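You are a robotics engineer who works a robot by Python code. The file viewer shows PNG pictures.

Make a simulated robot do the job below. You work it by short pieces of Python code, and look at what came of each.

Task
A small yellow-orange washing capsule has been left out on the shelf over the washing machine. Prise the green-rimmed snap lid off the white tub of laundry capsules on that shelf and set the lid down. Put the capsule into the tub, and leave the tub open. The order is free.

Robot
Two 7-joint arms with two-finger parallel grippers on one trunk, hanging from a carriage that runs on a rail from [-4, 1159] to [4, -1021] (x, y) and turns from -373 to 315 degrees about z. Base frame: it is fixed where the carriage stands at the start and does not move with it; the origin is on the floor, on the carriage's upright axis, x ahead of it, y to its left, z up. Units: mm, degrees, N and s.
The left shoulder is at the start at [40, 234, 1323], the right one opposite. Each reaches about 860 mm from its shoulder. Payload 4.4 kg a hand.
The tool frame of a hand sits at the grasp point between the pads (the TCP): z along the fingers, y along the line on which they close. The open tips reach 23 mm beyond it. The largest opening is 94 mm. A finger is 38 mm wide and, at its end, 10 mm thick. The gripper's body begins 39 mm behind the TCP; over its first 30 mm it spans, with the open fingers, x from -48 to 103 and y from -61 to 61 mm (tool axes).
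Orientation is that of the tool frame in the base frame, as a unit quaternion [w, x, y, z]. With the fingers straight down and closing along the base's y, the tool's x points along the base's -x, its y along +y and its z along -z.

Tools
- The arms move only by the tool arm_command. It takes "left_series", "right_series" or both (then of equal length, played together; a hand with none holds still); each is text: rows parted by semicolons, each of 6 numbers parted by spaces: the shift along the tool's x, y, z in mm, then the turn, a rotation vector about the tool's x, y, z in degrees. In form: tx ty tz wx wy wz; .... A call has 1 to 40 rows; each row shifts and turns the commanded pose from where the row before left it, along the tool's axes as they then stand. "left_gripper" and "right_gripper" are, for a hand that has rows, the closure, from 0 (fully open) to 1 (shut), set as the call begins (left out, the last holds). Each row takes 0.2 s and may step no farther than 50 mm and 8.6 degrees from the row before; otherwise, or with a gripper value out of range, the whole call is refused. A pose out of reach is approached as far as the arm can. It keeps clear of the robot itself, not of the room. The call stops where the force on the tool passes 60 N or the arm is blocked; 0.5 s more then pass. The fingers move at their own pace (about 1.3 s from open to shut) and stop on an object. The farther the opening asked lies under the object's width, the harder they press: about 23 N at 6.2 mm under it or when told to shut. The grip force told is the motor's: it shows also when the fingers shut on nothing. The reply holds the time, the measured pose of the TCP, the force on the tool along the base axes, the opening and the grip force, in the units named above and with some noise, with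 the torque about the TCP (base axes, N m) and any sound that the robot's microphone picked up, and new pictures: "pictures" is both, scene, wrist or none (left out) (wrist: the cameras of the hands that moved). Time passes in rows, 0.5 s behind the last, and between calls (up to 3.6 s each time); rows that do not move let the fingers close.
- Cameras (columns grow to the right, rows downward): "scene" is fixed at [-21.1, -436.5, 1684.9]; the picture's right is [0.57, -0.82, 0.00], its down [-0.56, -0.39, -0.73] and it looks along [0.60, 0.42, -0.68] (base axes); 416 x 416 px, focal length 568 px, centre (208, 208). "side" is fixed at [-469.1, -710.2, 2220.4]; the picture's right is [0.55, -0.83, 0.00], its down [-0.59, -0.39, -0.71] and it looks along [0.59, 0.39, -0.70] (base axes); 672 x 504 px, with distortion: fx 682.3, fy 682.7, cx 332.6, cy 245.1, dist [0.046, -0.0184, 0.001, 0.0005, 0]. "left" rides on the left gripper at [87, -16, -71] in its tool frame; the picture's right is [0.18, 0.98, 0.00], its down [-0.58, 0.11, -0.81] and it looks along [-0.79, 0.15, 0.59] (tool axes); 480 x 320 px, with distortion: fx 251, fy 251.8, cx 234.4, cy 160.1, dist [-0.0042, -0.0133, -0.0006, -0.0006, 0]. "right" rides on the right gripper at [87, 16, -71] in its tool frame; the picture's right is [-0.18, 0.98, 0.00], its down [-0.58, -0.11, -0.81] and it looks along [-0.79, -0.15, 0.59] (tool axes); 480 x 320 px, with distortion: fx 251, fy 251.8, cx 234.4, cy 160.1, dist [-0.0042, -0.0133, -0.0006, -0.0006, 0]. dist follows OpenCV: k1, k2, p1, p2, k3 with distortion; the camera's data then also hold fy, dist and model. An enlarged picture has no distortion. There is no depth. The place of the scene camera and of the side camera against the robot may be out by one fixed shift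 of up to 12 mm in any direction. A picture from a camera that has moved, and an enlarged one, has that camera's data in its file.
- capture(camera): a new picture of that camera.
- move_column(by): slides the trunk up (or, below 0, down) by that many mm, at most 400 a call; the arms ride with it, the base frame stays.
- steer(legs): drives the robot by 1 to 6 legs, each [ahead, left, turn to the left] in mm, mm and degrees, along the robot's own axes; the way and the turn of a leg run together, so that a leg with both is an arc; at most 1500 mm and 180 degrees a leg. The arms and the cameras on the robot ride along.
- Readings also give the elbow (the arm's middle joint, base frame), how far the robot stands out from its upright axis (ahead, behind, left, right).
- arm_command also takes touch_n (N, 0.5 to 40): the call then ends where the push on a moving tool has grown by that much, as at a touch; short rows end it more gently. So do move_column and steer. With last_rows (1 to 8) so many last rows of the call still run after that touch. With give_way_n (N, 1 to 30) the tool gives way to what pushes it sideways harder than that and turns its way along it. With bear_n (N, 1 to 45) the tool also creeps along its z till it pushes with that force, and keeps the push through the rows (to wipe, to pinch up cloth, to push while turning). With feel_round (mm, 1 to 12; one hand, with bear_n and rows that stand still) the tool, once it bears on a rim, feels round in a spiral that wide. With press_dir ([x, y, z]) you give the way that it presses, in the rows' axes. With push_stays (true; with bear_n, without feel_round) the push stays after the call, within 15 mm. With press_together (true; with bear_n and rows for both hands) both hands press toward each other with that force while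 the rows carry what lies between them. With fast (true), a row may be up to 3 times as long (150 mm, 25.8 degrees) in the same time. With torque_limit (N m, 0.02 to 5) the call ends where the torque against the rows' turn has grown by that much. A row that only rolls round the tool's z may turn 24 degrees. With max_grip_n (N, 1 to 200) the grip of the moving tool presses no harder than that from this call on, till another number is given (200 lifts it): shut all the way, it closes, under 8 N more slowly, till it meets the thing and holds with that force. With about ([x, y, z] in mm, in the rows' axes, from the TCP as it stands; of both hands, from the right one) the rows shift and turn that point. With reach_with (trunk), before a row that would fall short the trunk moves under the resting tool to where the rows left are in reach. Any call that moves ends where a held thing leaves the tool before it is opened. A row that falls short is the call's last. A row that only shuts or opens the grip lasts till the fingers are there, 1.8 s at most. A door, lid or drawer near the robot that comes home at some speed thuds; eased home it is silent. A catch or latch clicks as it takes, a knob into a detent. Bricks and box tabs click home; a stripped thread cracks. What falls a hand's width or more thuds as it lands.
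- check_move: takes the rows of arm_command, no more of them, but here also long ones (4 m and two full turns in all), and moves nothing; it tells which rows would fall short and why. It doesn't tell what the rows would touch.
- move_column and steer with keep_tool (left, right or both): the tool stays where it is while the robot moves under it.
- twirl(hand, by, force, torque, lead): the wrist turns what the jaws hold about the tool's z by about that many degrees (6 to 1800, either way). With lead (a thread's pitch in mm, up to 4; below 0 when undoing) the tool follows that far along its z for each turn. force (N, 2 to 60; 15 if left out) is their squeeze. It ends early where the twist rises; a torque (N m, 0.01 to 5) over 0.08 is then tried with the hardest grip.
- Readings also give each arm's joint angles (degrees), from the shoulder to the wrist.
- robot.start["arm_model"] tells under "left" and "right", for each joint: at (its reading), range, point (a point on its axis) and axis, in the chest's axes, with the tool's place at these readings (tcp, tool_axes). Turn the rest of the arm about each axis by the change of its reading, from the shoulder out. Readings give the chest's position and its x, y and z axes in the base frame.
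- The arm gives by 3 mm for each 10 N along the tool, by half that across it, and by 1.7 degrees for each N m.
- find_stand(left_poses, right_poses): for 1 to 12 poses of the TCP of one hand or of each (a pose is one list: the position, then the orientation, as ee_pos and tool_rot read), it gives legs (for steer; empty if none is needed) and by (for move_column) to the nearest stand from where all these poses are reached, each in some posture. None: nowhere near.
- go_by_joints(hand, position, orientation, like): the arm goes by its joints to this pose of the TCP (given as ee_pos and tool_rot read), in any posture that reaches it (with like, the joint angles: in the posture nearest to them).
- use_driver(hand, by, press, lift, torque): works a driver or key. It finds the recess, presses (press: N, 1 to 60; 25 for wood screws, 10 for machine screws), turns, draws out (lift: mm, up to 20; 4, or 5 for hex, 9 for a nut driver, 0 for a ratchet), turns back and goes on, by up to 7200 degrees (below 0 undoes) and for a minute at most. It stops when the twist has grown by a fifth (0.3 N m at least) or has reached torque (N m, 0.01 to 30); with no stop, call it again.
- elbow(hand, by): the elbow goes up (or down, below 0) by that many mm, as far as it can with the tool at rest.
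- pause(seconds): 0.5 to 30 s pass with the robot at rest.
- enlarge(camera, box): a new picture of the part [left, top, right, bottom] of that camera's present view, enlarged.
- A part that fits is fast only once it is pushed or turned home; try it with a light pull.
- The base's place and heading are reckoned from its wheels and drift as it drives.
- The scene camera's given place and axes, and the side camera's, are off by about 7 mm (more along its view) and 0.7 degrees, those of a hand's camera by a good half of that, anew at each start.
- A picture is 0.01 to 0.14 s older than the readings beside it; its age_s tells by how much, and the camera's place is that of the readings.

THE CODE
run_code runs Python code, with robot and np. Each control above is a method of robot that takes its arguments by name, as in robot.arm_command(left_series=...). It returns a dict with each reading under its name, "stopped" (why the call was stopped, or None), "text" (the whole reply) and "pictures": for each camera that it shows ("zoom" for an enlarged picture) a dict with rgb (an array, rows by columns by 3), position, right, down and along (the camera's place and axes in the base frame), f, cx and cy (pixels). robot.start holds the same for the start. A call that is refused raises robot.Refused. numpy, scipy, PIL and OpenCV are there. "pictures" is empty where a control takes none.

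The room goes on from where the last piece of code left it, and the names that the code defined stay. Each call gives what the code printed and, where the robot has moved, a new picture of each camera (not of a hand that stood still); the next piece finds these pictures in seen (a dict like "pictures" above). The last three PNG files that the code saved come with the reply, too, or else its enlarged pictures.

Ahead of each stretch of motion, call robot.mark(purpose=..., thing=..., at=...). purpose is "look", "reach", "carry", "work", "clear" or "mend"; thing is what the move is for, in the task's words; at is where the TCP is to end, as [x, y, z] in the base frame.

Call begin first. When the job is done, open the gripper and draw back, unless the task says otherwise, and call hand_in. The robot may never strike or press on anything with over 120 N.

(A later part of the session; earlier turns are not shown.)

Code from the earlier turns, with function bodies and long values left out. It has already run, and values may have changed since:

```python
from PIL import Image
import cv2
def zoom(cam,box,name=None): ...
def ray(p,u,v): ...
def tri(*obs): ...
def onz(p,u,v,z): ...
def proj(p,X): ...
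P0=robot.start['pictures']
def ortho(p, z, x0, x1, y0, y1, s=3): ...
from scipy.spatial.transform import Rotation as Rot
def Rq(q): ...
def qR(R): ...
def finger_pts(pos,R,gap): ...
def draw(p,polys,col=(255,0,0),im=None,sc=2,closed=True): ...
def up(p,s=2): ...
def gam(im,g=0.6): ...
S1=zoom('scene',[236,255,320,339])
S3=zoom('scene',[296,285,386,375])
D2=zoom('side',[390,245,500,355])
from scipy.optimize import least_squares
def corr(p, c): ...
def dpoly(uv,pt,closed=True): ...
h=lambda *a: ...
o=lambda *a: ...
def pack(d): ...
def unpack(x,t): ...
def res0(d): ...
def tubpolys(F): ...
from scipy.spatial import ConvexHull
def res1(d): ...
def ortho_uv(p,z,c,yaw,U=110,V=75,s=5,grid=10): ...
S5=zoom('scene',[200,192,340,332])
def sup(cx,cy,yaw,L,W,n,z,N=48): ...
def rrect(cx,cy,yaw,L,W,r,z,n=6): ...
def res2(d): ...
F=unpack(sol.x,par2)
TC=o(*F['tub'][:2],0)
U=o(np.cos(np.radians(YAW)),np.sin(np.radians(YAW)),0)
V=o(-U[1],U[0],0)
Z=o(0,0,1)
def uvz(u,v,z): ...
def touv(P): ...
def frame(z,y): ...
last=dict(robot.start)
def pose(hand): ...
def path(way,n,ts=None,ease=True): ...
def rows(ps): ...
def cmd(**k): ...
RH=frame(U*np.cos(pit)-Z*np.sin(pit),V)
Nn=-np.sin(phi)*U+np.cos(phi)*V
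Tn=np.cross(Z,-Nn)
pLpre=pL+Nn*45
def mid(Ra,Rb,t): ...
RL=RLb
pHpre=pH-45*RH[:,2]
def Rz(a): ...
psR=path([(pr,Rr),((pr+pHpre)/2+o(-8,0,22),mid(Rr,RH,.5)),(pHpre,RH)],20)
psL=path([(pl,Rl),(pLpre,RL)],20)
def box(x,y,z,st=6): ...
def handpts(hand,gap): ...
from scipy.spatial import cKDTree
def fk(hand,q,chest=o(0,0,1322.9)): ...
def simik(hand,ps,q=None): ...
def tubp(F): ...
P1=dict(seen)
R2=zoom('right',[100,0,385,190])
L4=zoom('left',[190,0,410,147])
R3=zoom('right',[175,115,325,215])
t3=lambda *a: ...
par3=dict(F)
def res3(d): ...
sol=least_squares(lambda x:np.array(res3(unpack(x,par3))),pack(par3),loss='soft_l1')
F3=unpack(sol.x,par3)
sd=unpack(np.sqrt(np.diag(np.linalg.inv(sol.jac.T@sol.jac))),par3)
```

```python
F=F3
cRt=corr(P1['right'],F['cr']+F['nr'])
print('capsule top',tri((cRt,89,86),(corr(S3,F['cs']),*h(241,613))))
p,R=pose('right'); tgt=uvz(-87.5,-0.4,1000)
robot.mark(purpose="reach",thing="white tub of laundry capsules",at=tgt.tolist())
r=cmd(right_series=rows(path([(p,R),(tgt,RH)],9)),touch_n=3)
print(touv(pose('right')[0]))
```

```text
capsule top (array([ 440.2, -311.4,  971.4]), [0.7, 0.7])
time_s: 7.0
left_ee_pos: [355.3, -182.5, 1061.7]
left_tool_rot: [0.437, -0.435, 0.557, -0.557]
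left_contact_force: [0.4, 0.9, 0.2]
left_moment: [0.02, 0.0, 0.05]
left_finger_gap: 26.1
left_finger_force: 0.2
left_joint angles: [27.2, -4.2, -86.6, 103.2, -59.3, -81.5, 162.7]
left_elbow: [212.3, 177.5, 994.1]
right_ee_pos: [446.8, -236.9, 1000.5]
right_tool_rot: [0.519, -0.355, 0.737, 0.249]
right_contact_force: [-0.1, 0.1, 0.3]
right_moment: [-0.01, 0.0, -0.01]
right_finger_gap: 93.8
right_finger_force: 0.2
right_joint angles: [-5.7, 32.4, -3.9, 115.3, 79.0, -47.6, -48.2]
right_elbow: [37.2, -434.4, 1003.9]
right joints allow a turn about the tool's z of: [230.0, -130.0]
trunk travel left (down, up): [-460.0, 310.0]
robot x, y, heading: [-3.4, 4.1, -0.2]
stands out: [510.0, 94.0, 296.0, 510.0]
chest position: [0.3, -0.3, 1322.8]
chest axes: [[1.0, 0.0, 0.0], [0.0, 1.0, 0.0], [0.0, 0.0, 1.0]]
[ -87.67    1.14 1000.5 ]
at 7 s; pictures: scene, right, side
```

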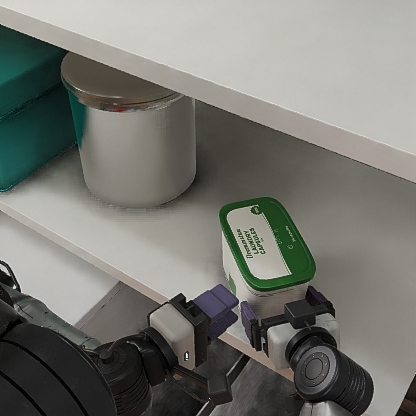

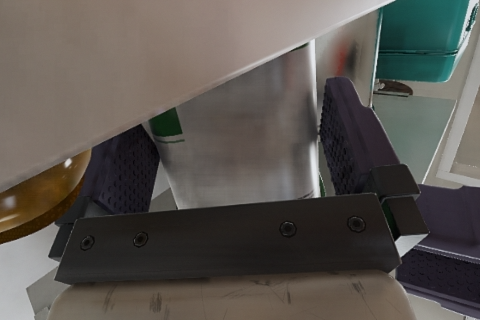

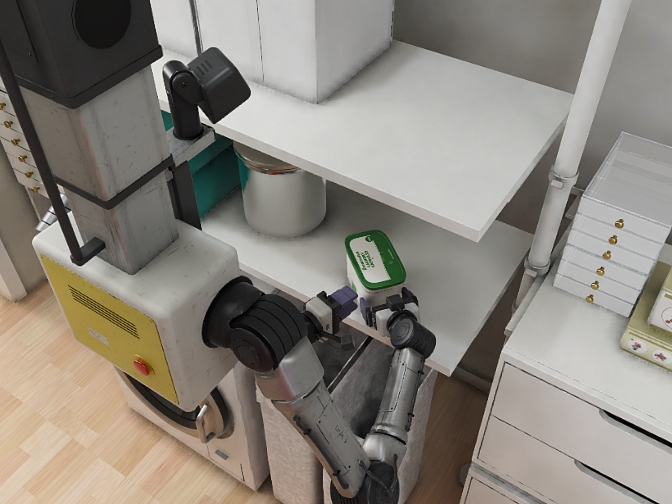

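```python
S6=zoom('scene',[200,192,340,332]); L5=zoom('left',[190,0,410,147]); R4=zoom('right',[100,40,385,230])
Image.fromarray(np.hstack([gam(draw(corr(S5,F['cs']),tubp(F)[:1])),gam(draw(corr(S6,F['cs']),tubp(F)[:1]+finger_pts(*pose('right'),94)))])).save('a.png')
Image.fromarray(gam(draw(corr(L5,F['cl']),tubp(F)+finger_pts(*pose('right'),94),sc=2))).save('b.png')
Image.fromarray(gam(up(R4,2))).save('c.png')
def lid_shift(pa,pb,z=1067.7):
    A=ortho_raw(corr(pa,F['cs']),z);B=ortho_raw(corr(pb,F['cs']),z)
    M=np.eye(2,3,dtype=np.float32)
    cc,M=cv2.findTransformECC(A,B,M,cv2.MOTION_EUCLIDEAN,(3,200,1e-6),None,5)
    c=o(A.shape[1]/2,A.shape[0]/2,1);d=(M@c-c[:2])/3
    return round(cc,3),o(d[0],-d[1]),-np.degrees(np.arctan2(M[1,0],M[0,0]))
def ortho_raw(p,z,s=3):
    Vv,Uu=np.meshgrid(np.arange(50,-50,-1/s),np.arange(-82,82,1/s),indexing='ij')
    P=TC+Uu.reshape(-1,1)*U+Vv.reshape(-1,1)*V+z*Z
    uv=proj(p,P).astype(np.float32)
    return cv2.cvtColor(cv2.remap(np.ascontiguousarray(p['rgb']),uv[:,0].reshape(Uu.shape),uv[:,1].reshape(Uu.shape),cv2.INTER_CUBIC),cv2.COLOR_RGB2GRAY)
print(lid_shift(S5,S6))
```

```text
None (416, 416, 3) 1687.1 23.8 47.5
None (320, 480, 3) 539.5 95.9 348.0
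None (320, 480, 3) 420.2 225.8 202.1
(0.99, array([ 0.01, -0.  ]), np.float32(0.0025820264))
at 7 s; pictures: a.png, b.png, c.png
```

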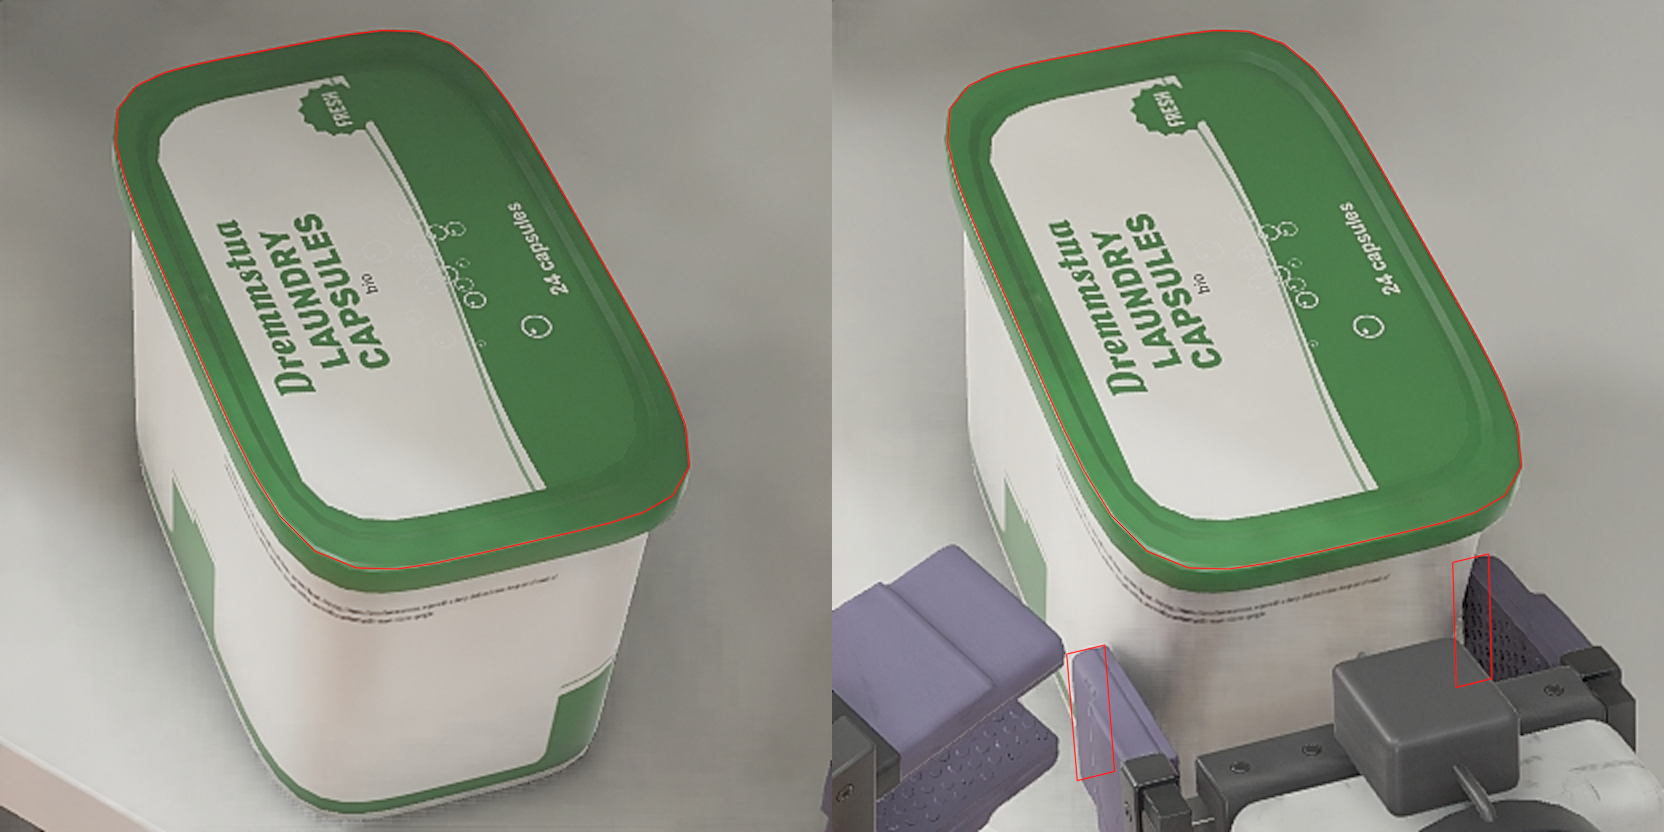

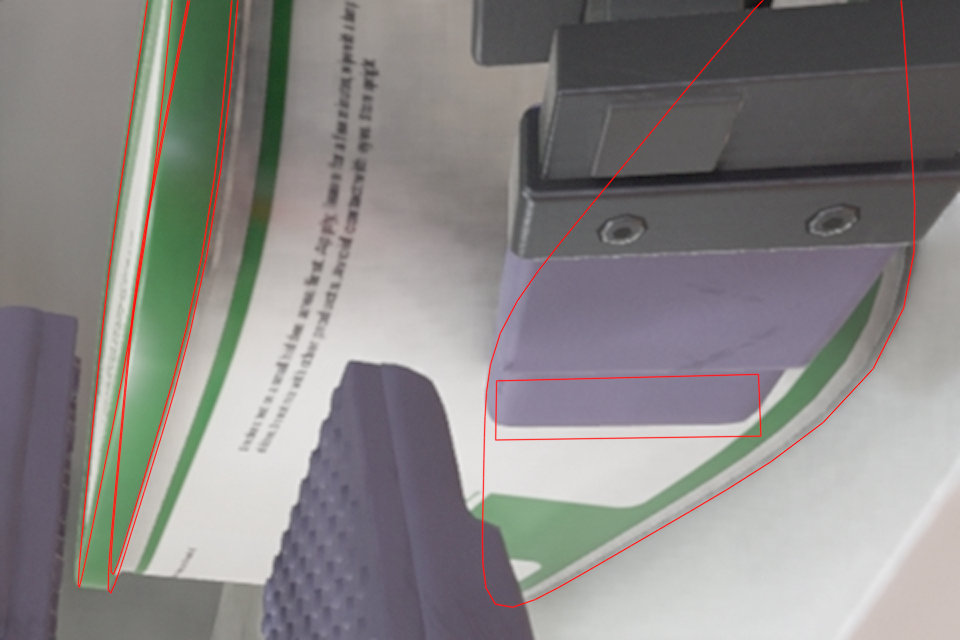

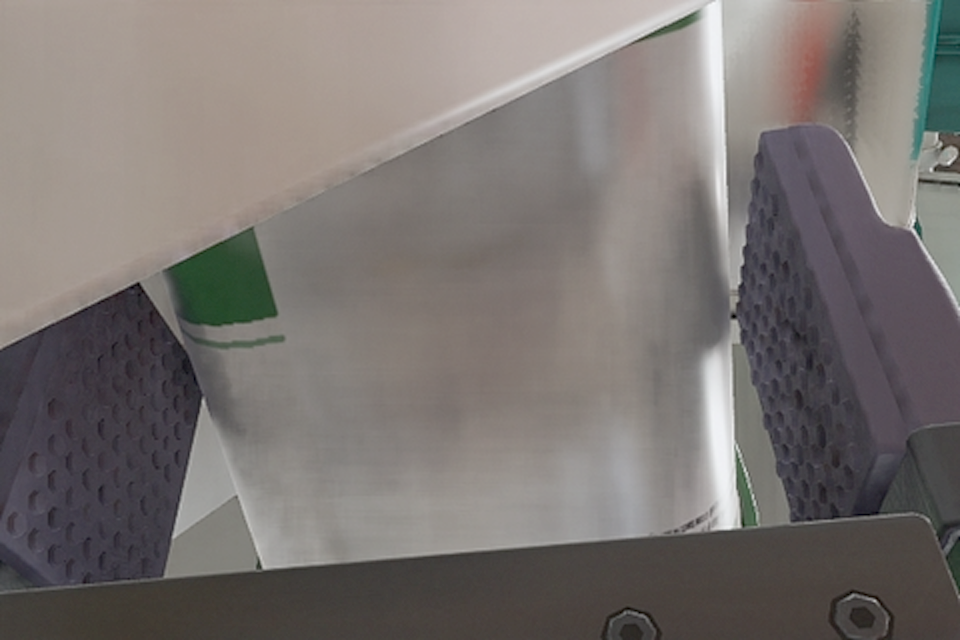

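```python
def rel(R,d,n=1,w=(0,0,0)):
    v=np.r_[R.T@np.array(d,float),w]/n
    return '; '.join([' '.join(f'{x:.3f}' for x in v)]*n)
ZERO='0 0 0 0 0 0'
robot.mark(purpose="reach",thing="white tub of laundry capsules",at=uvz(-83.5,0.5,1000).tolist())
r=cmd(right_series=rel(RH,4*U-0.6*V,2),touch_n=3)
r=cmd(right_series=';'.join([ZERO]*3),right_gripper=1.0)
print(touv(pose('right')[0]))
S7=zoom('scene',[200,192,340,332],'a.png'); print(lid_shift(S5,S7))
```

```text
time_s: 7.8
left_ee_pos: [355.3, -182.4, 1061.7]
left_tool_rot: [0.437, -0.435, 0.557, -0.556]
left_contact_force: [-0.4, -0.3, 0.2]
left_moment: [0.01, 0.0, 0.0]
left_finger_gap: 26.1
left_finger_force: 0.0
left_joint angles: [27.2, -4.2, -86.6, 103.2, -59.3, -81.5, 162.7]
left_elbow: [212.3, 177.5, 994.1]
right_ee_pos: [451.2, -234.5, 1000.1]
right_tool_rot: [0.519, -0.355, 0.736, 0.25]
right_contact_force: [0.4, 0.0, -0.2]
right_moment: [-0.02, -0.01, -0.01]
right_finger_gap: 93.8
right_finger_force: 0.0
right_joint angles: [-5.1, 32.2, -4.3, 115.0, 78.7, -47.7, -48.0]
right_elbow: [44.3, -430.1, 1004.6]
right joints allow a turn about the tool's z of: [230.0, -130.0]
trunk travel left (down, up): [-460.0, 310.0]
robot x, y, heading: [-3.4, 4.1, -0.2]
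stands out: [513.0, 94.0, 296.0, 509.0]
chest position: [0.3, -0.3, 1322.8]
chest axes: [[1.0, 0.0, 0.0], [0.0, 1.0, 0.0], [0.0, 0.0, 1.0]]
time_s: 9.0
left_ee_pos: [355.3, -182.5, 1061.7]
left_tool_rot: [0.437, -0.435, 0.557, -0.557]
left_contact_force: [0.8, -0.7, -0.3]
left_mean force: [0.19, -0.06, -0.07]
left_moment: [0.02, -0.01, -0.02]
left_finger_gap: 26.1
left_finger_force: 0.0
left_joint angles: [27.2, -4.2, -86.6, 103.2, -59.3, -81.5, 162.7]
left_elbow: [212.3, 177.5, 994.1]
right_ee_pos: [451.3, -234.3, 1000.2]
right_tool_rot: [0.519, -0.355, 0.737, 0.25]
right_contact_force: [-0.5, 0.3, -0.1]
right_mean force: [-0.15, 0.04, -0.02]
right_moment: [0.01, 0.0, 0.0]
right_finger_gap: 91.2
right_finger_force: 22.8
right_joint angles: [-5.1, 32.2, -4.3, 115.0, 78.6, -47.7, -47.9]
right_elbow: [44.3, -430.1, 1004.6]
right joints allow a turn about the tool's z of: [230.0, -130.0]
trunk travel left (down, up): [-460.0, 310.0]
robot x, y, heading: [-3.4, 4.1, -0.2]
stands out: [512.0, 94.0, 296.0, 509.0]
chest position: [0.3, -0.3, 1322.8]
chest axes: [[1.0, 0.0, 0.0], [0.0, 1.0, 0.0], [0.0, 0.0, 1.0]]
[ -82.82   -0.74 1000.2 ]
a.png (416, 416, 3) 1687.1 23.8 47.5
(0.989, array([ 0.11, -0.26]), np.float32(0.14646673))
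at 9 s; pictures: scene, right, side, a.png
```

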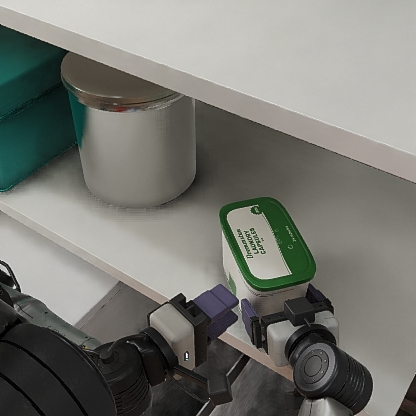

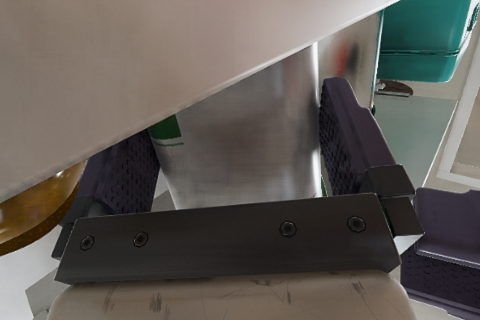

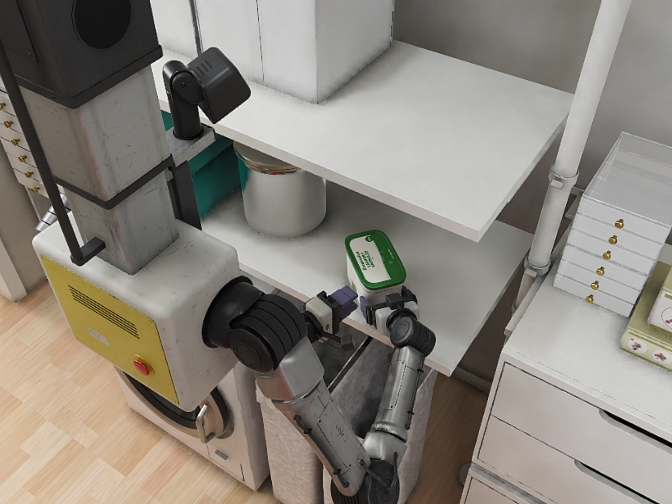

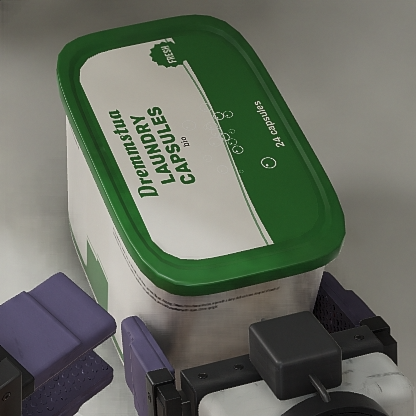

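```python
lidp=sup(*F['tub'],*F['lid'][:2],F['n'][0],1064.4,720); corner=lidp[(lidp@Nn).argmax()]+3*Tn
p,R=pose('left')
a1=corner+Nn*(23-1); a2=corner+Nn*(23-8)
ps=path([(p,R),(a1,RL)],8)+path([(a1,RL),(a2,RL)],7,ease=False)[1:]
robot.mark(purpose="reach",thing="green-rimmed snap lid",at=(corner+Nn*17).tolist())
r=cmd(left_series=rows(ps),touch_n=2)
def depth(): 
    p,R=pose('left'); return round(float((corner-(p+23*R[:,2]))@Nn),2),round(float((p-corner)@Tn),2),p[2]
print(depth())
L6=zoom('left',[160,20,340,140]); Image.fromarray(gam(up(L6,2))).save('a.png')
S8=zoom('scene',[200,192,340,332]); Image.fromarray(gam(up(S8,2))).save('b.png')
```

```text
time_s: 12.7
left_ee_pos: [400.6, -189.2, 1064.7]
left_tool_rot: [0.435, -0.438, 0.557, -0.556]
left_contact_force: [-0.3, 0.1, 0.2]
left_moment: [-0.02, -0.02, -0.01]
left_finger_gap: 26.1
left_finger_force: 0.1
left_joint angles: [27.6, -5.6, -80.0, 98.5, -57.4, -74.5, 162.4]
left_elbow: [217.5, 166.1, 994.8]
right_ee_pos: [451.4, -234.3, 1000.1]
right_tool_rot: [0.519, -0.355, 0.737, 0.25]
right_contact_force: [-0.1, -0.3, 0.0]
right_moment: [-0.05, 0.0, 0.04]
right_finger_gap: 91.2
right_finger_force: 23.0
right_joint angles: [-5.1, 32.2, -4.3, 115.0, 78.6, -47.7, -48.0]
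right_elbow: [44.3, -430.1, 1004.6]
left joints allow a turn about the tool's z of: [360.0, -10.0]
trunk travel left (down, up): [-460.0, 310.0]
robot x, y, heading: [-3.4, 4.1, -0.2]
stands out: [512.0, 94.0, 297.0, 508.0]
chest position: [0.3, -0.3, 1323.0]
chest axes: [[1.0, 0.0, 0.0], [0.0, 1.0, 0.0], [0.0, 0.0, 1.0]]
stopped in row 15 (left hand): the force on the tool changed by as much as was asked; the commanded pose now lies on the row's line, as far along as the tool got
(5.37, 1.29, np.float64(1064.7))
None (320, 480, 3) 666.3 197.8 372.6
None (416, 416, 3) 1687.1 23.8 47.5
at 13 s; pictures: scene, left, side, a.png, b.png
```

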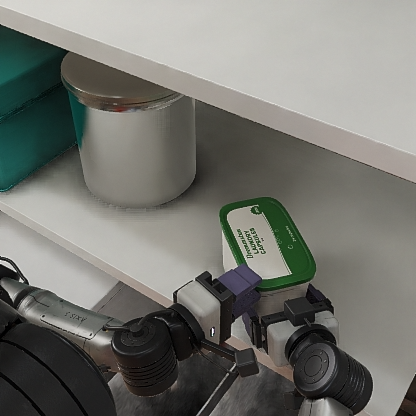

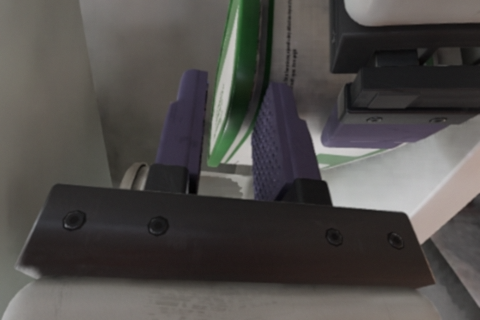

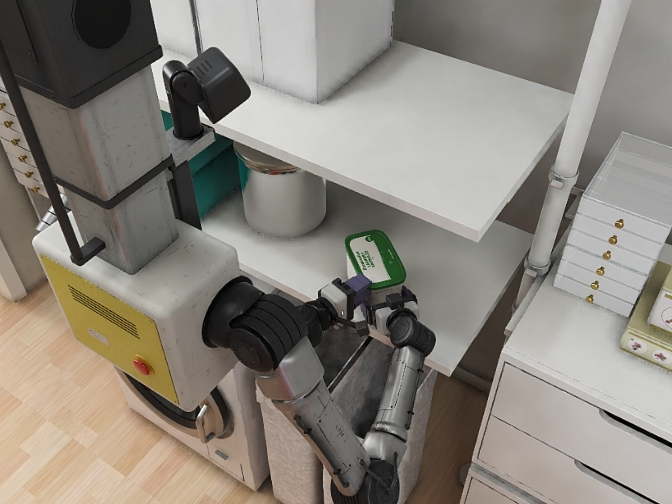

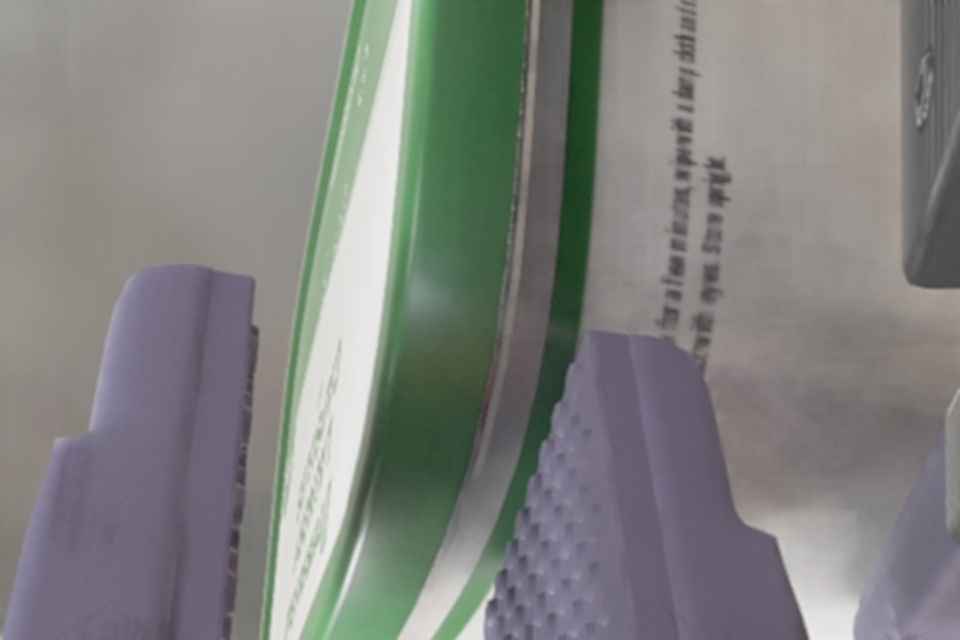

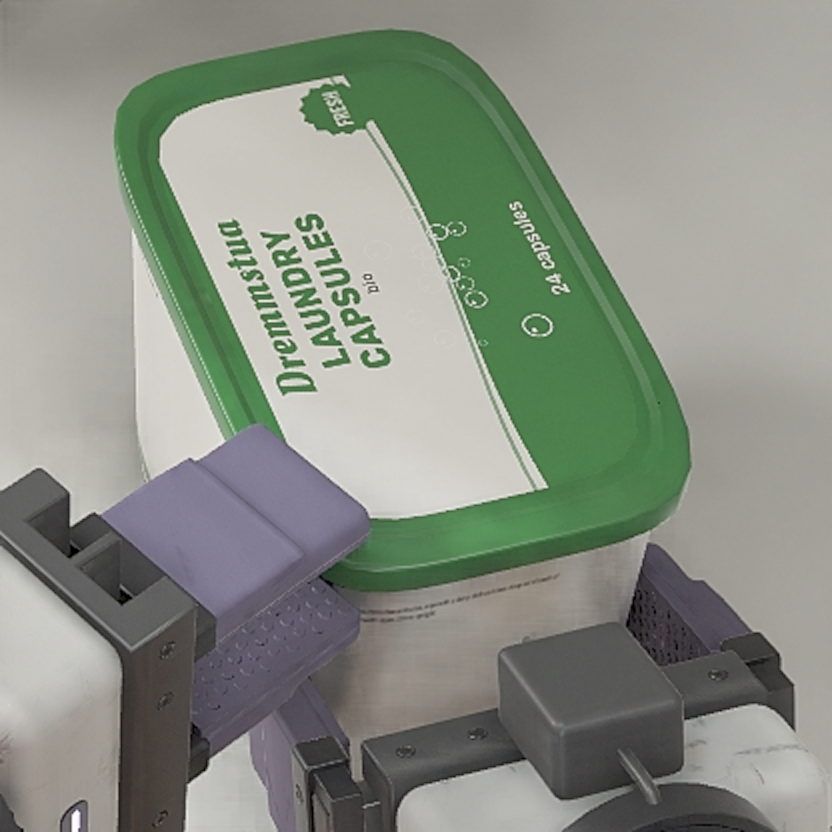

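```python
robot.mark(purpose="reach",thing="green-rimmed snap lid",at=list(last['left_ee_pos']))
r=cmd(left_series=';'.join([ZERO]*3),left_gripper=1.0)
print(depth())
L7=zoom('left',[160,20,340,140]); Image.fromarray(gam(up(L7,2))).save('a.png')
S9=zoom('scene',[200,192,340,332]); Image.fromarray(gam(up(S9,2))).save('b.png')
```

```text
time_s: 13.8
left_ee_pos: [400.2, -189.1, 1064.5]
left_tool_rot: [0.435, -0.438, 0.557, -0.556]
left_contact_force: [-0.1, 0.2, -0.2]
left_mean force: [-0.6, 0.46, -0.56]
left_moment: [-0.01, 0.03, -0.01]
left_finger_gap: 8.8
left_finger_force: 23.0
left_joint angles: [27.6, -5.6, -80.0, 98.5, -57.4, -74.6, 162.4]
left_elbow: [215.0, 168.0, 997.0]
right_ee_pos: [451.4, -234.4, 1000.1]
right_tool_rot: [0.519, -0.355, 0.737, 0.25]
right_contact_force: [1.1, -0.6, 0.2]
right_mean force: [0.73, -0.26, 0.23]
right_moment: [0.0, -0.01, -0.03]
right_finger_gap: 91.2
right_finger_force: 23.5
right_joint angles: [-5.1, 32.2, -4.3, 115.0, 78.6, -47.7, -47.9]
right_elbow: [44.3, -430.1, 1004.6]
left joints allow a turn about the tool's z of: [360.0, -10.0]
trunk travel left (down, up): [-460.0, 310.0]
robot x, y, heading: [-3.4, 4.1, -0.2]
stands out: [513.0, 94.0, 297.0, 508.0]
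chest position: [0.3, -0.3, 1323.0]
chest axes: [[1.0, 0.0, -0.0001], [0.0, 1.0, 0.0], [0.0001, 0.0, 1.0]]
heard: pop
(4.96, 1.29, np.float64(1064.5))
None (320, 480, 3) 666.3 197.8 372.6
None (416, 416, 3) 1687.1 23.8 47.5
at 14 s; pictures: scene, left, side, a.png, b.png
```

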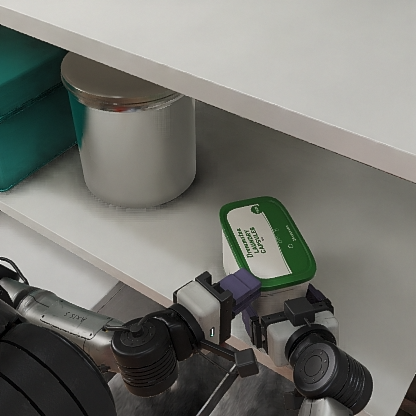

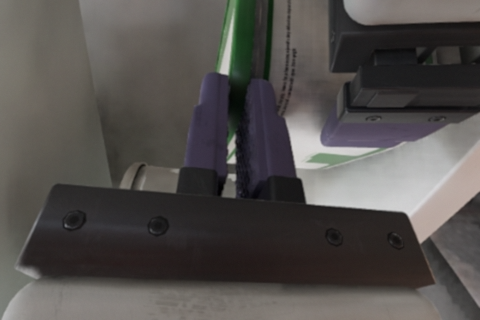

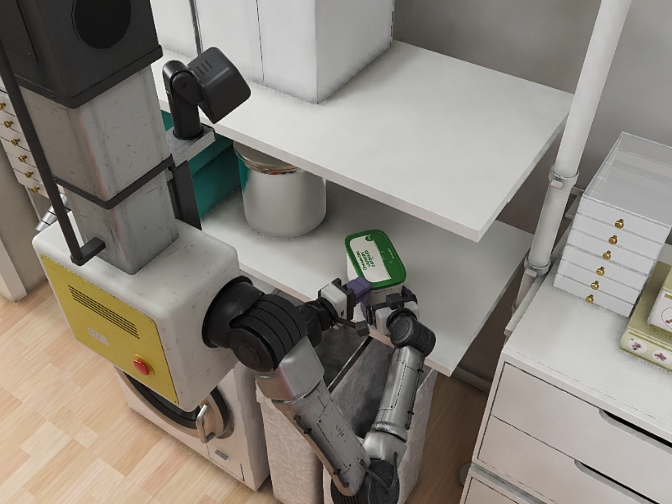

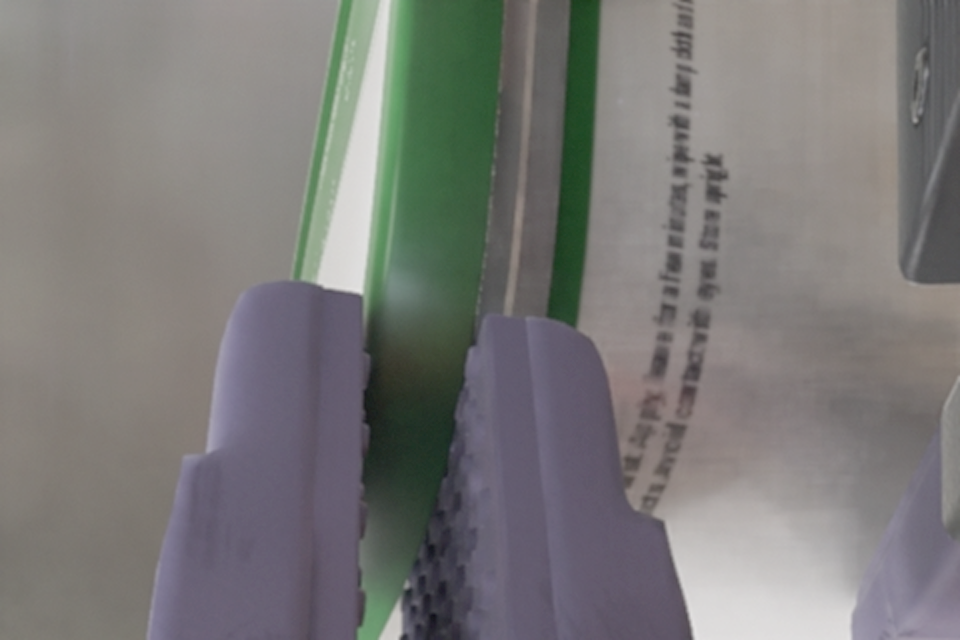

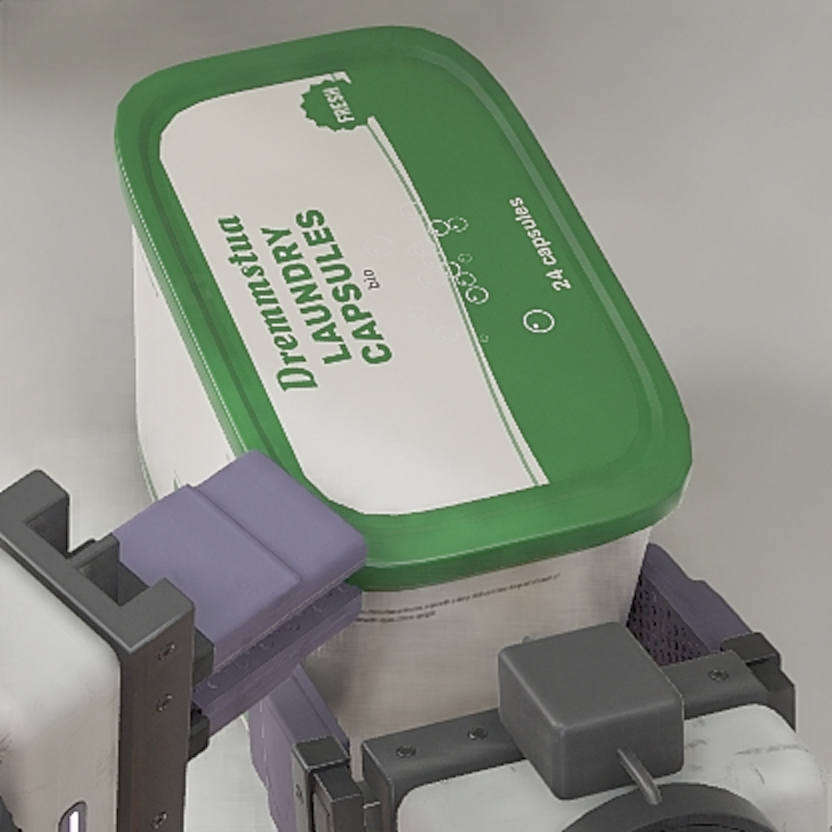

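```python
p,R=pose('left')
robot.mark(purpose="work",thing="green-rimmed snap lid",at=(p+o(0,0,24)).tolist())
ser='; '.join(rel(RL,[0,0,d]) for d in (1,2,2,3,4,5,4,3))
r=cmd(left_series=ser,touch_n=15)
L8=zoom('left',[120,0,420,200]); Image.fromarray(gam(up(L8,2))).save('a.png')
S10=zoom('scene',[195,175,345,325]); Image.fromarray(gam(draw(corr(S10,F['cs']),[tubp(F)[0]+o(0,0,25.5)]))).save('b.png')
```

```text
time_s: 15.8
left_ee_pos: [402.1, -189.6, 1090.2]
left_tool_rot: [0.435, -0.438, 0.557, -0.556]
left_contact_force: [-0.5, 0.3, -0.2]
left_moment: [0.01, -0.02, 0.01]
left_finger_gap: 8.8
left_finger_force: 22.5
left_joint angles: [28.0, -6.5, -78.6, 101.1, -55.9, -75.5, 158.5]
left_elbow: [219.4, 160.7, 1000.1]
right_ee_pos: [451.6, -234.5, 1000.1]
right_tool_rot: [0.519, -0.354, 0.737, 0.249]
right_contact_force: [1.3, -1.0, 0.8]
right_moment: [0.01, 0.01, -0.11]
right_finger_gap: 91.2
right_finger_force: 22.8
right_joint angles: [-5.1, 32.1, -4.3, 115.0, 78.5, -47.6, -47.8]
right_elbow: [44.3, -430.1, 1004.6]
left joints allow a turn about the tool's z of: [360.0, -10.0]
trunk travel left (down, up): [-460.0, 310.0]
robot x, y, heading: [-3.4, 4.1, -0.2]
stands out: [513.0, 94.0, 298.0, 508.0]
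chest position: [0.4, -0.4, 1323.0]
chest axes: [[1.0, 0.0, 0.0001], [0.0, 1.0, -0.0001], [-0.0001, 0.0001, 1.0]]
None (320, 480, 3) 396.3 181.5 256.3
None (416, 416, 3) 1574.7 36.1 91.5
at 16 s; pictures: scene, left, side, a.png, b.png
```

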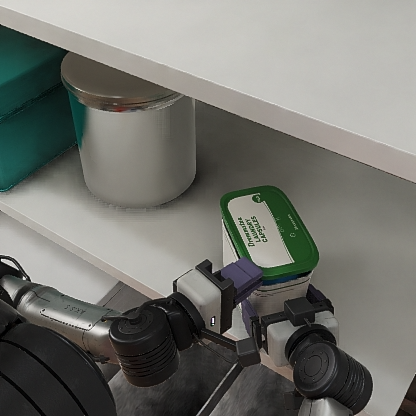

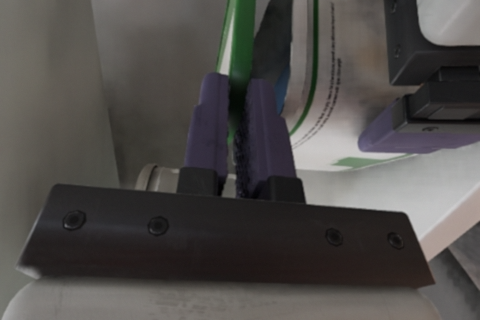

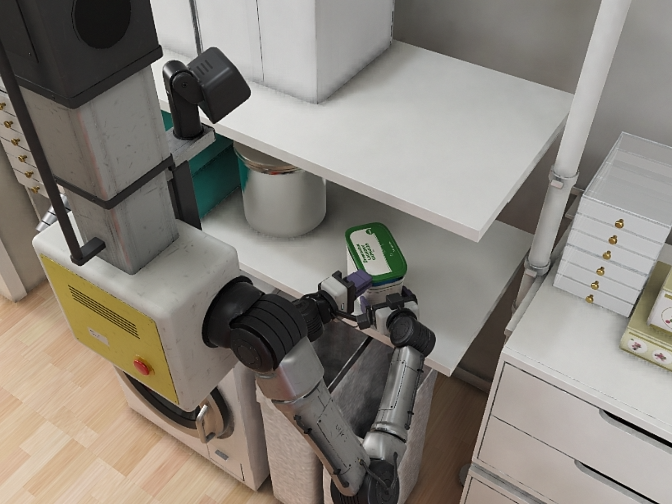

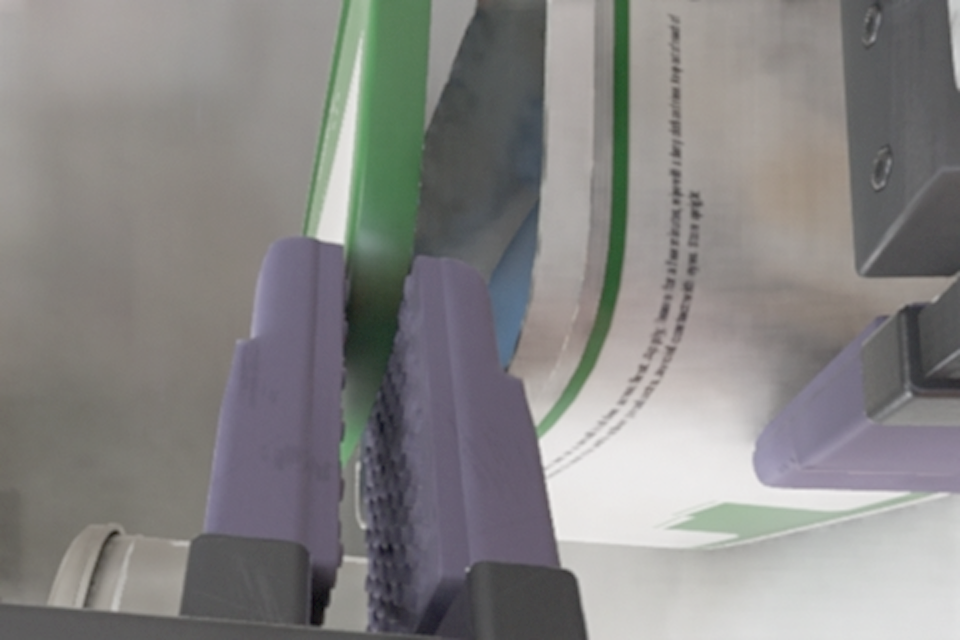

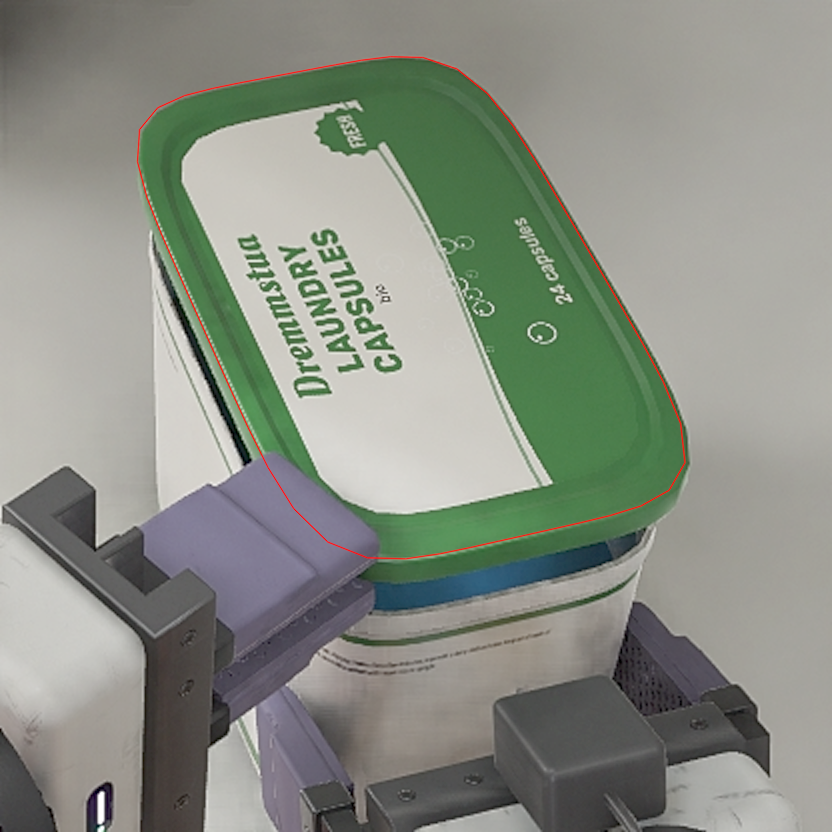

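```python
p,R=pose('left')
lidT=(sup(*F['tub'],*F['lid'][:2],F['n'][0],1060.1,120)+o(0.5,0,0)-o(400.2,-189.1,1064.5))@R   # skirt bottom in tool frame
cpts=np.array([[522.5,231.8],[511.9,171.9],[548.7,104.7],[605,78.5],[668.7,84.6]])
cf=least_squares(lambda x:np.linalg.norm(cpts-x[:2],axis=1)-x[2],[620,190,110]).x; print('can',cf)
rim=sup(*F['tub'],172,104,F['n'][0],1066,240)
for yawg in (0,5):
  Rf=Rz(yawg-np.degrees(np.arctan2(RL[1,2],RL[0,2])))@RL
  for y0 in (-50,-40,-30,-20,-10,0):
    W=lidT@Rf.T+o(375,y0,956)
    print(yawg,y0,'tub',cKDTree(rim[:,:2]).query(W[:,:2])[0].min().round(1),'can',(np.linalg.norm(W[:,:2]-cf[:2],axis=1).min()-cf[2]).round(1),W[:,0].min().round(1))
cs0=corr(P0['scene'],F['cs']); cl0=corr(P0['left'],F['cl'])
for z in (800,850,900): print(z,onz(cs0,68,332,z),onz(cs0,120,282,z),onz(cl0,266,28,z))
```

```text
can [623.42 187.02 111.24]
0 -50 tub 9.5 can 41.0 393.6
0 -40 tub 16.2 can 32.9 393.6
0 -30 tub 23.3 can 24.9 393.6
0 -20 tub 30.8 can 17.1 393.6
0 -10 tub 38.6 can 9.7 393.6
0 0 tub 46.6 can 2.5 393.6
5 -50 tub 13.5 can 36.0 393.8
5 -40 tub 20.7 can 28.2 393.8
5 -30 tub 28.0 can 20.8 393.8
5 -20 tub 35.7 can 13.7 393.8
5 -10 tub 43.9 can 7.0 393.8
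5 0 tub 52.3 can 0.6 393.8
800 [321.3 123.1 800. ] [466.5 123.9 800. ] [450.6 110.4 800. ]
850 [301.1  91.4 850. ] [438.1  92.1 850. ] [427.5  99.7 850. ]
900 [280.9  59.6 900. ] [409.7  60.3 900. ] [404.4  89.1 900. ]
at 16 s; pictures: none, as the robot has not moved
```

```python
Rf=Rz(2-np.degrees(np.arctan2(RL[1,2],RL[0,2])))@RL
pf=o(374,-31,976)
ps=path([(p,R),(o(388,-110,1096),mid(R,Rf,.5)),(o(376,-40,1082),mid(R,Rf,.9)),(o(374,-31,1035),Rf),(pf,Rf)],18)
for pp,RR in ps:
    W=lidT@RR.T+pp; H=handpts('left',9)@RR.T+pp
    print(cKDTree(rim).query(W)[0].min().round(0),cKDTree(rim).query(H)[0].min().round(0),(np.linalg.norm(W[:,:2]-cf[:2],axis=1).min()-cf[2]).round(0),end=' | ')
ck=robot.check_move(left_series=rows(ps+[(pf-o(0,0,22),Rf)]))['text']; print(ck)
if ck.startswith('every row'):
    robot.mark(purpose="carry",thing="green-rimmed snap lid",at=[375,-31,955.5])
    r=cmd(left_series=rows(ps))
    L9=zoom('left',[120,0,420,200])
    edge=np.array([[F['shelf'][0]-np.sin(np.radians(F['shelf'][3]))*(y-F['shelf'][1]),y,F['shelf'][2]] for y in np.linspace(-90,150,10)])
    p,R=pose('left')
    Image.fromarray(gam(draw(corr(L9,F['cl']),[edge,lidT@R.T+p]))).save('a.png')
    S11=zoom('scene',[60,170,240,350]); Image.fromarray(gam(draw(corr(S11,F['cs']),[edge,lidT@R.T+p+o(0,0,8.5)]))).save('b.png')
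    S12=zoom('scene',[200,192,340,332]); Image.fromarray(gam(up(S12))).save('c.png')
```

```text
20.0 10.0 169.0 | 21.0 11.0 162.0 | 23.0 13.0 152.0 | 24.0 16.0 141.0 | 25.0 23.0 129.0 | 25.0 31.0 116.0 | 26.0 41.0 102.0 | 26.0 53.0 88.0 | 24.0 67.0 70.0 | 21.0 81.0 52.0 | 19.0 93.0 38.0 | 20.0 99.0 31.0 | 23.0 103.0 27.0 | 37.0 106.0 25.0 | 51.0 109.0 24.0 | 65.0 113.0 24.0 | 78.0 119.0 24.0 | 89.0 123.0 24.0 | 97.0 127.0 24.0 | every row is in reach
time_s: 20.0
left_ee_pos: [372.1, -32.4, 976.1]
left_tool_rot: [-0.508, 0.509, -0.489, 0.493]
left_contact_force: [0.1, -0.8, 0.2]
left_moment: [0.01, 0.01, 0.0]
left_finger_gap: 8.8
left_finger_force: 22.9
left_joint angles: [14.1, 11.7, -76.7, 105.9, -72.4, -80.7, 172.7]
left_elbow: [136.8, 279.7, 964.5]
right_ee_pos: [451.4, -234.5, 1000.1]
right_tool_rot: [0.519, -0.354, 0.737, 0.249]
right_contact_force: [0.1, -0.1, 0.0]
right_moment: [0.02, -0.02, -0.06]
right_finger_gap: 91.2
right_finger_force: 23.2
right_joint angles: [-5.1, 32.2, -4.3, 115.0, 78.5, -47.6, -47.8]
right_elbow: [44.3, -430.1, 1004.6]
left joints allow a turn about the tool's z of: [360.0, 0.0]
trunk travel left (down, up): [-460.0, 310.0]
robot x, y, heading: [-3.4, 4.1, -0.2]
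stands out: [512.0, 94.0, 343.0, 508.0]
chest position: [0.4, -0.4, 1323.0]
chest axes: [[1.0, 0.0, 0.0001], [0.0, 1.0, -0.0001], [-0.0001, 0.0001, 1.0]]
None (320, 480, 3) 396.3 181.5 256.3
None (416, 416, 3) 1312.2 342.0 87.8
None (416, 416, 3) 1687.1 23.8 47.5
at 20 s; pictures: scene, left, side, a.png, b.png, c.png
```

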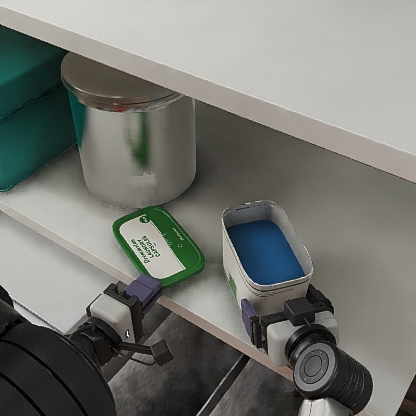

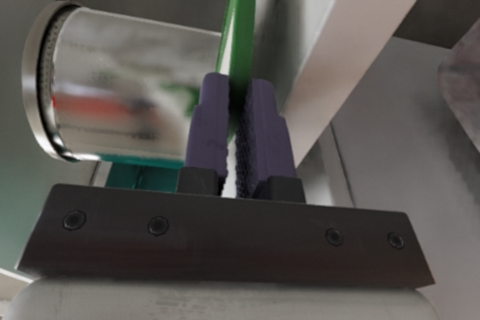

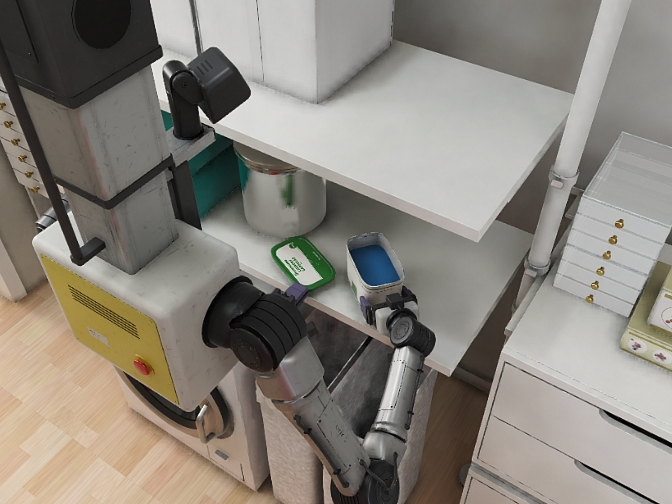

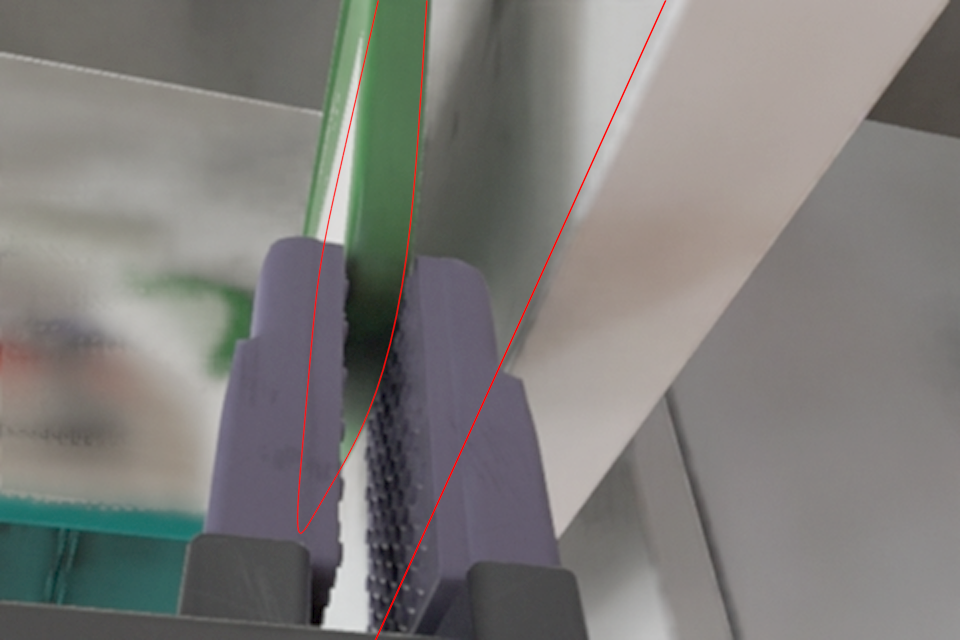

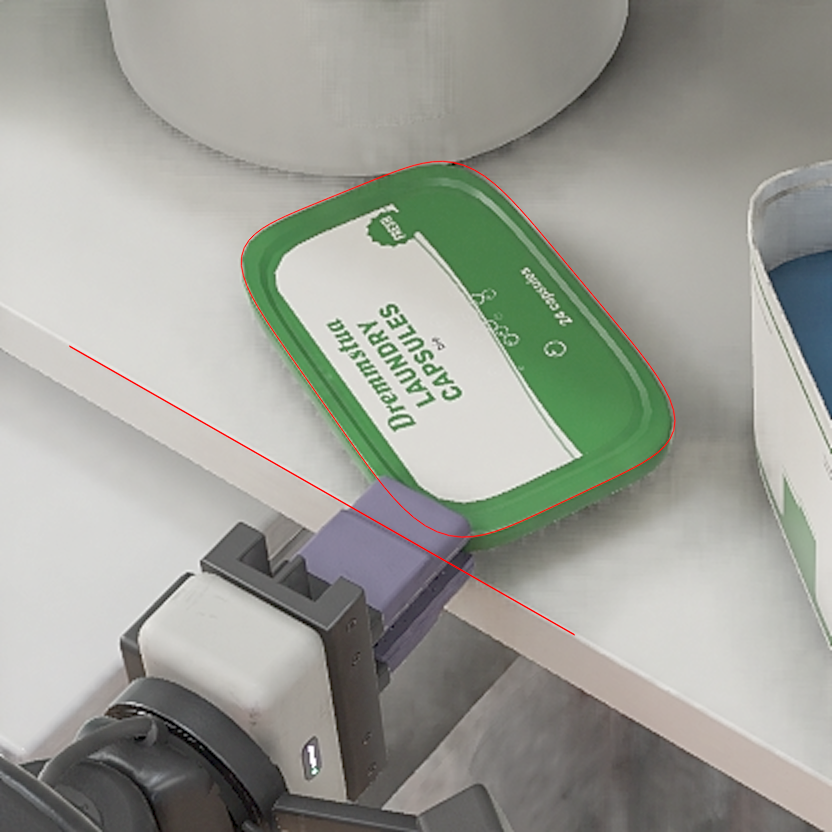

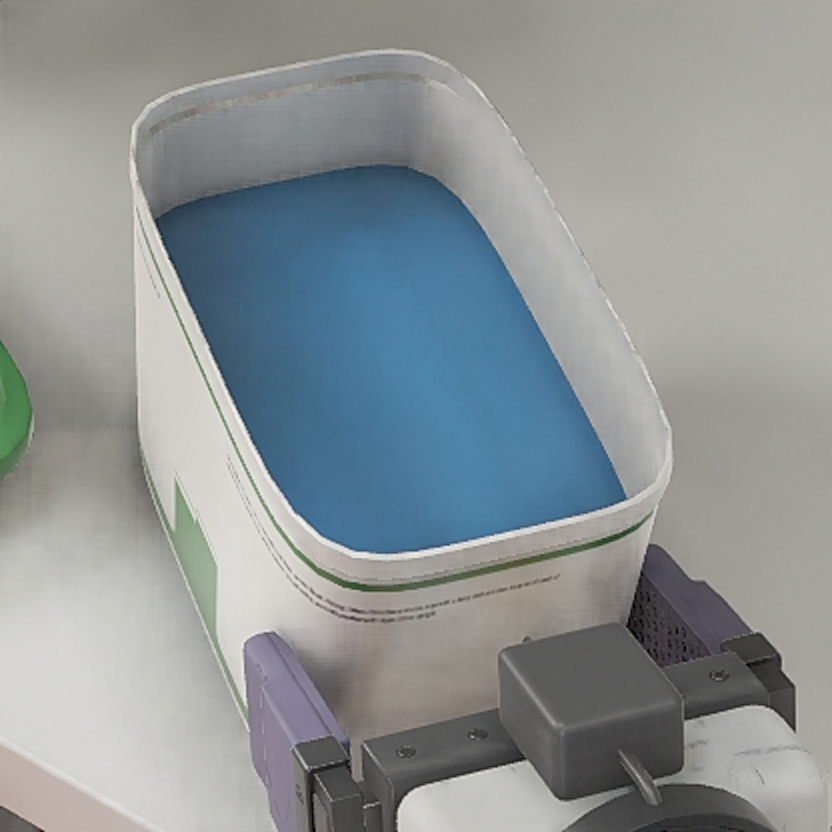

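```python
ser='; '.join(rel(Rf,[0,0,-d]) for d in (4,5,4,3,2,1,1,1,1))
print(robot.check_move(left_series=ser)['text'])
robot.mark(purpose="carry",thing="green-rimmed snap lid",at=[373,-32,955])
r=cmd(left_series=ser,touch_n=2)
L10=zoom('left',[160,0,400,160]); Image.fromarray(gam(up(L10,2))).save('a.png')
p,R=pose('left')
S13=zoom('scene',[60,170,240,350]); Image.fromarray(gam(draw(corr(S13,F['cs']),[edge,lidT@R.T+p+o(0,0,8.5)]))).save('b.png')
```

```text
every row is in reach
time_s: 22.6
left_ee_pos: [374.6, -31.2, 954.3]
left_tool_rot: [-0.509, 0.509, -0.49, 0.493]
left_contact_force: [-0.9, 1.1, 1.0]
left_moment: [0.03, -0.01, -0.02]
left_finger_gap: 8.8
left_finger_force: 23.0
left_joint angles: [-2.1, 5.3, -58.6, 102.3, -85.5, -61.1, 172.6]
left_elbow: [42.8, 243.5, 948.0]
right_ee_pos: [451.4, -234.5, 1000.1]
right_tool_rot: [0.519, -0.354, 0.737, 0.249]
right_contact_force: [0.8, -0.7, -0.1]
right_moment: [-0.01, 0.0, -0.04]
right_finger_gap: 91.2
right_finger_force: 23.0
right_joint angles: [-5.1, 32.2, -4.3, 115.0, 78.6, -47.6, -47.9]
right_elbow: [44.3, -430.1, 1004.6]
left joints allow a turn about the tool's z of: [350.0, 0.0]
trunk travel left (down, up): [-460.0, 310.0]
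robot x, y, heading: [-3.4, 4.1, -0.2]
stands out: [513.0, 94.0, 314.0, 508.0]
chest position: [0.4, -0.3, 1323.1]
chest axes: [[1.0, 0.0, 0.0001], [0.0, 1.0, 0.0], [-0.0001, 0.0, 1.0]]
stopped in row 9 (left hand): the force on the tool changed by as much as was asked; the commanded pose now lies on the row's line, as far along as the tool got
None (320, 480, 3) 496.5 147.6 319.8
None (416, 416, 3) 1312.2 342.0 87.8
at 23 s; pictures: scene, left, side, a.png, b.png
```

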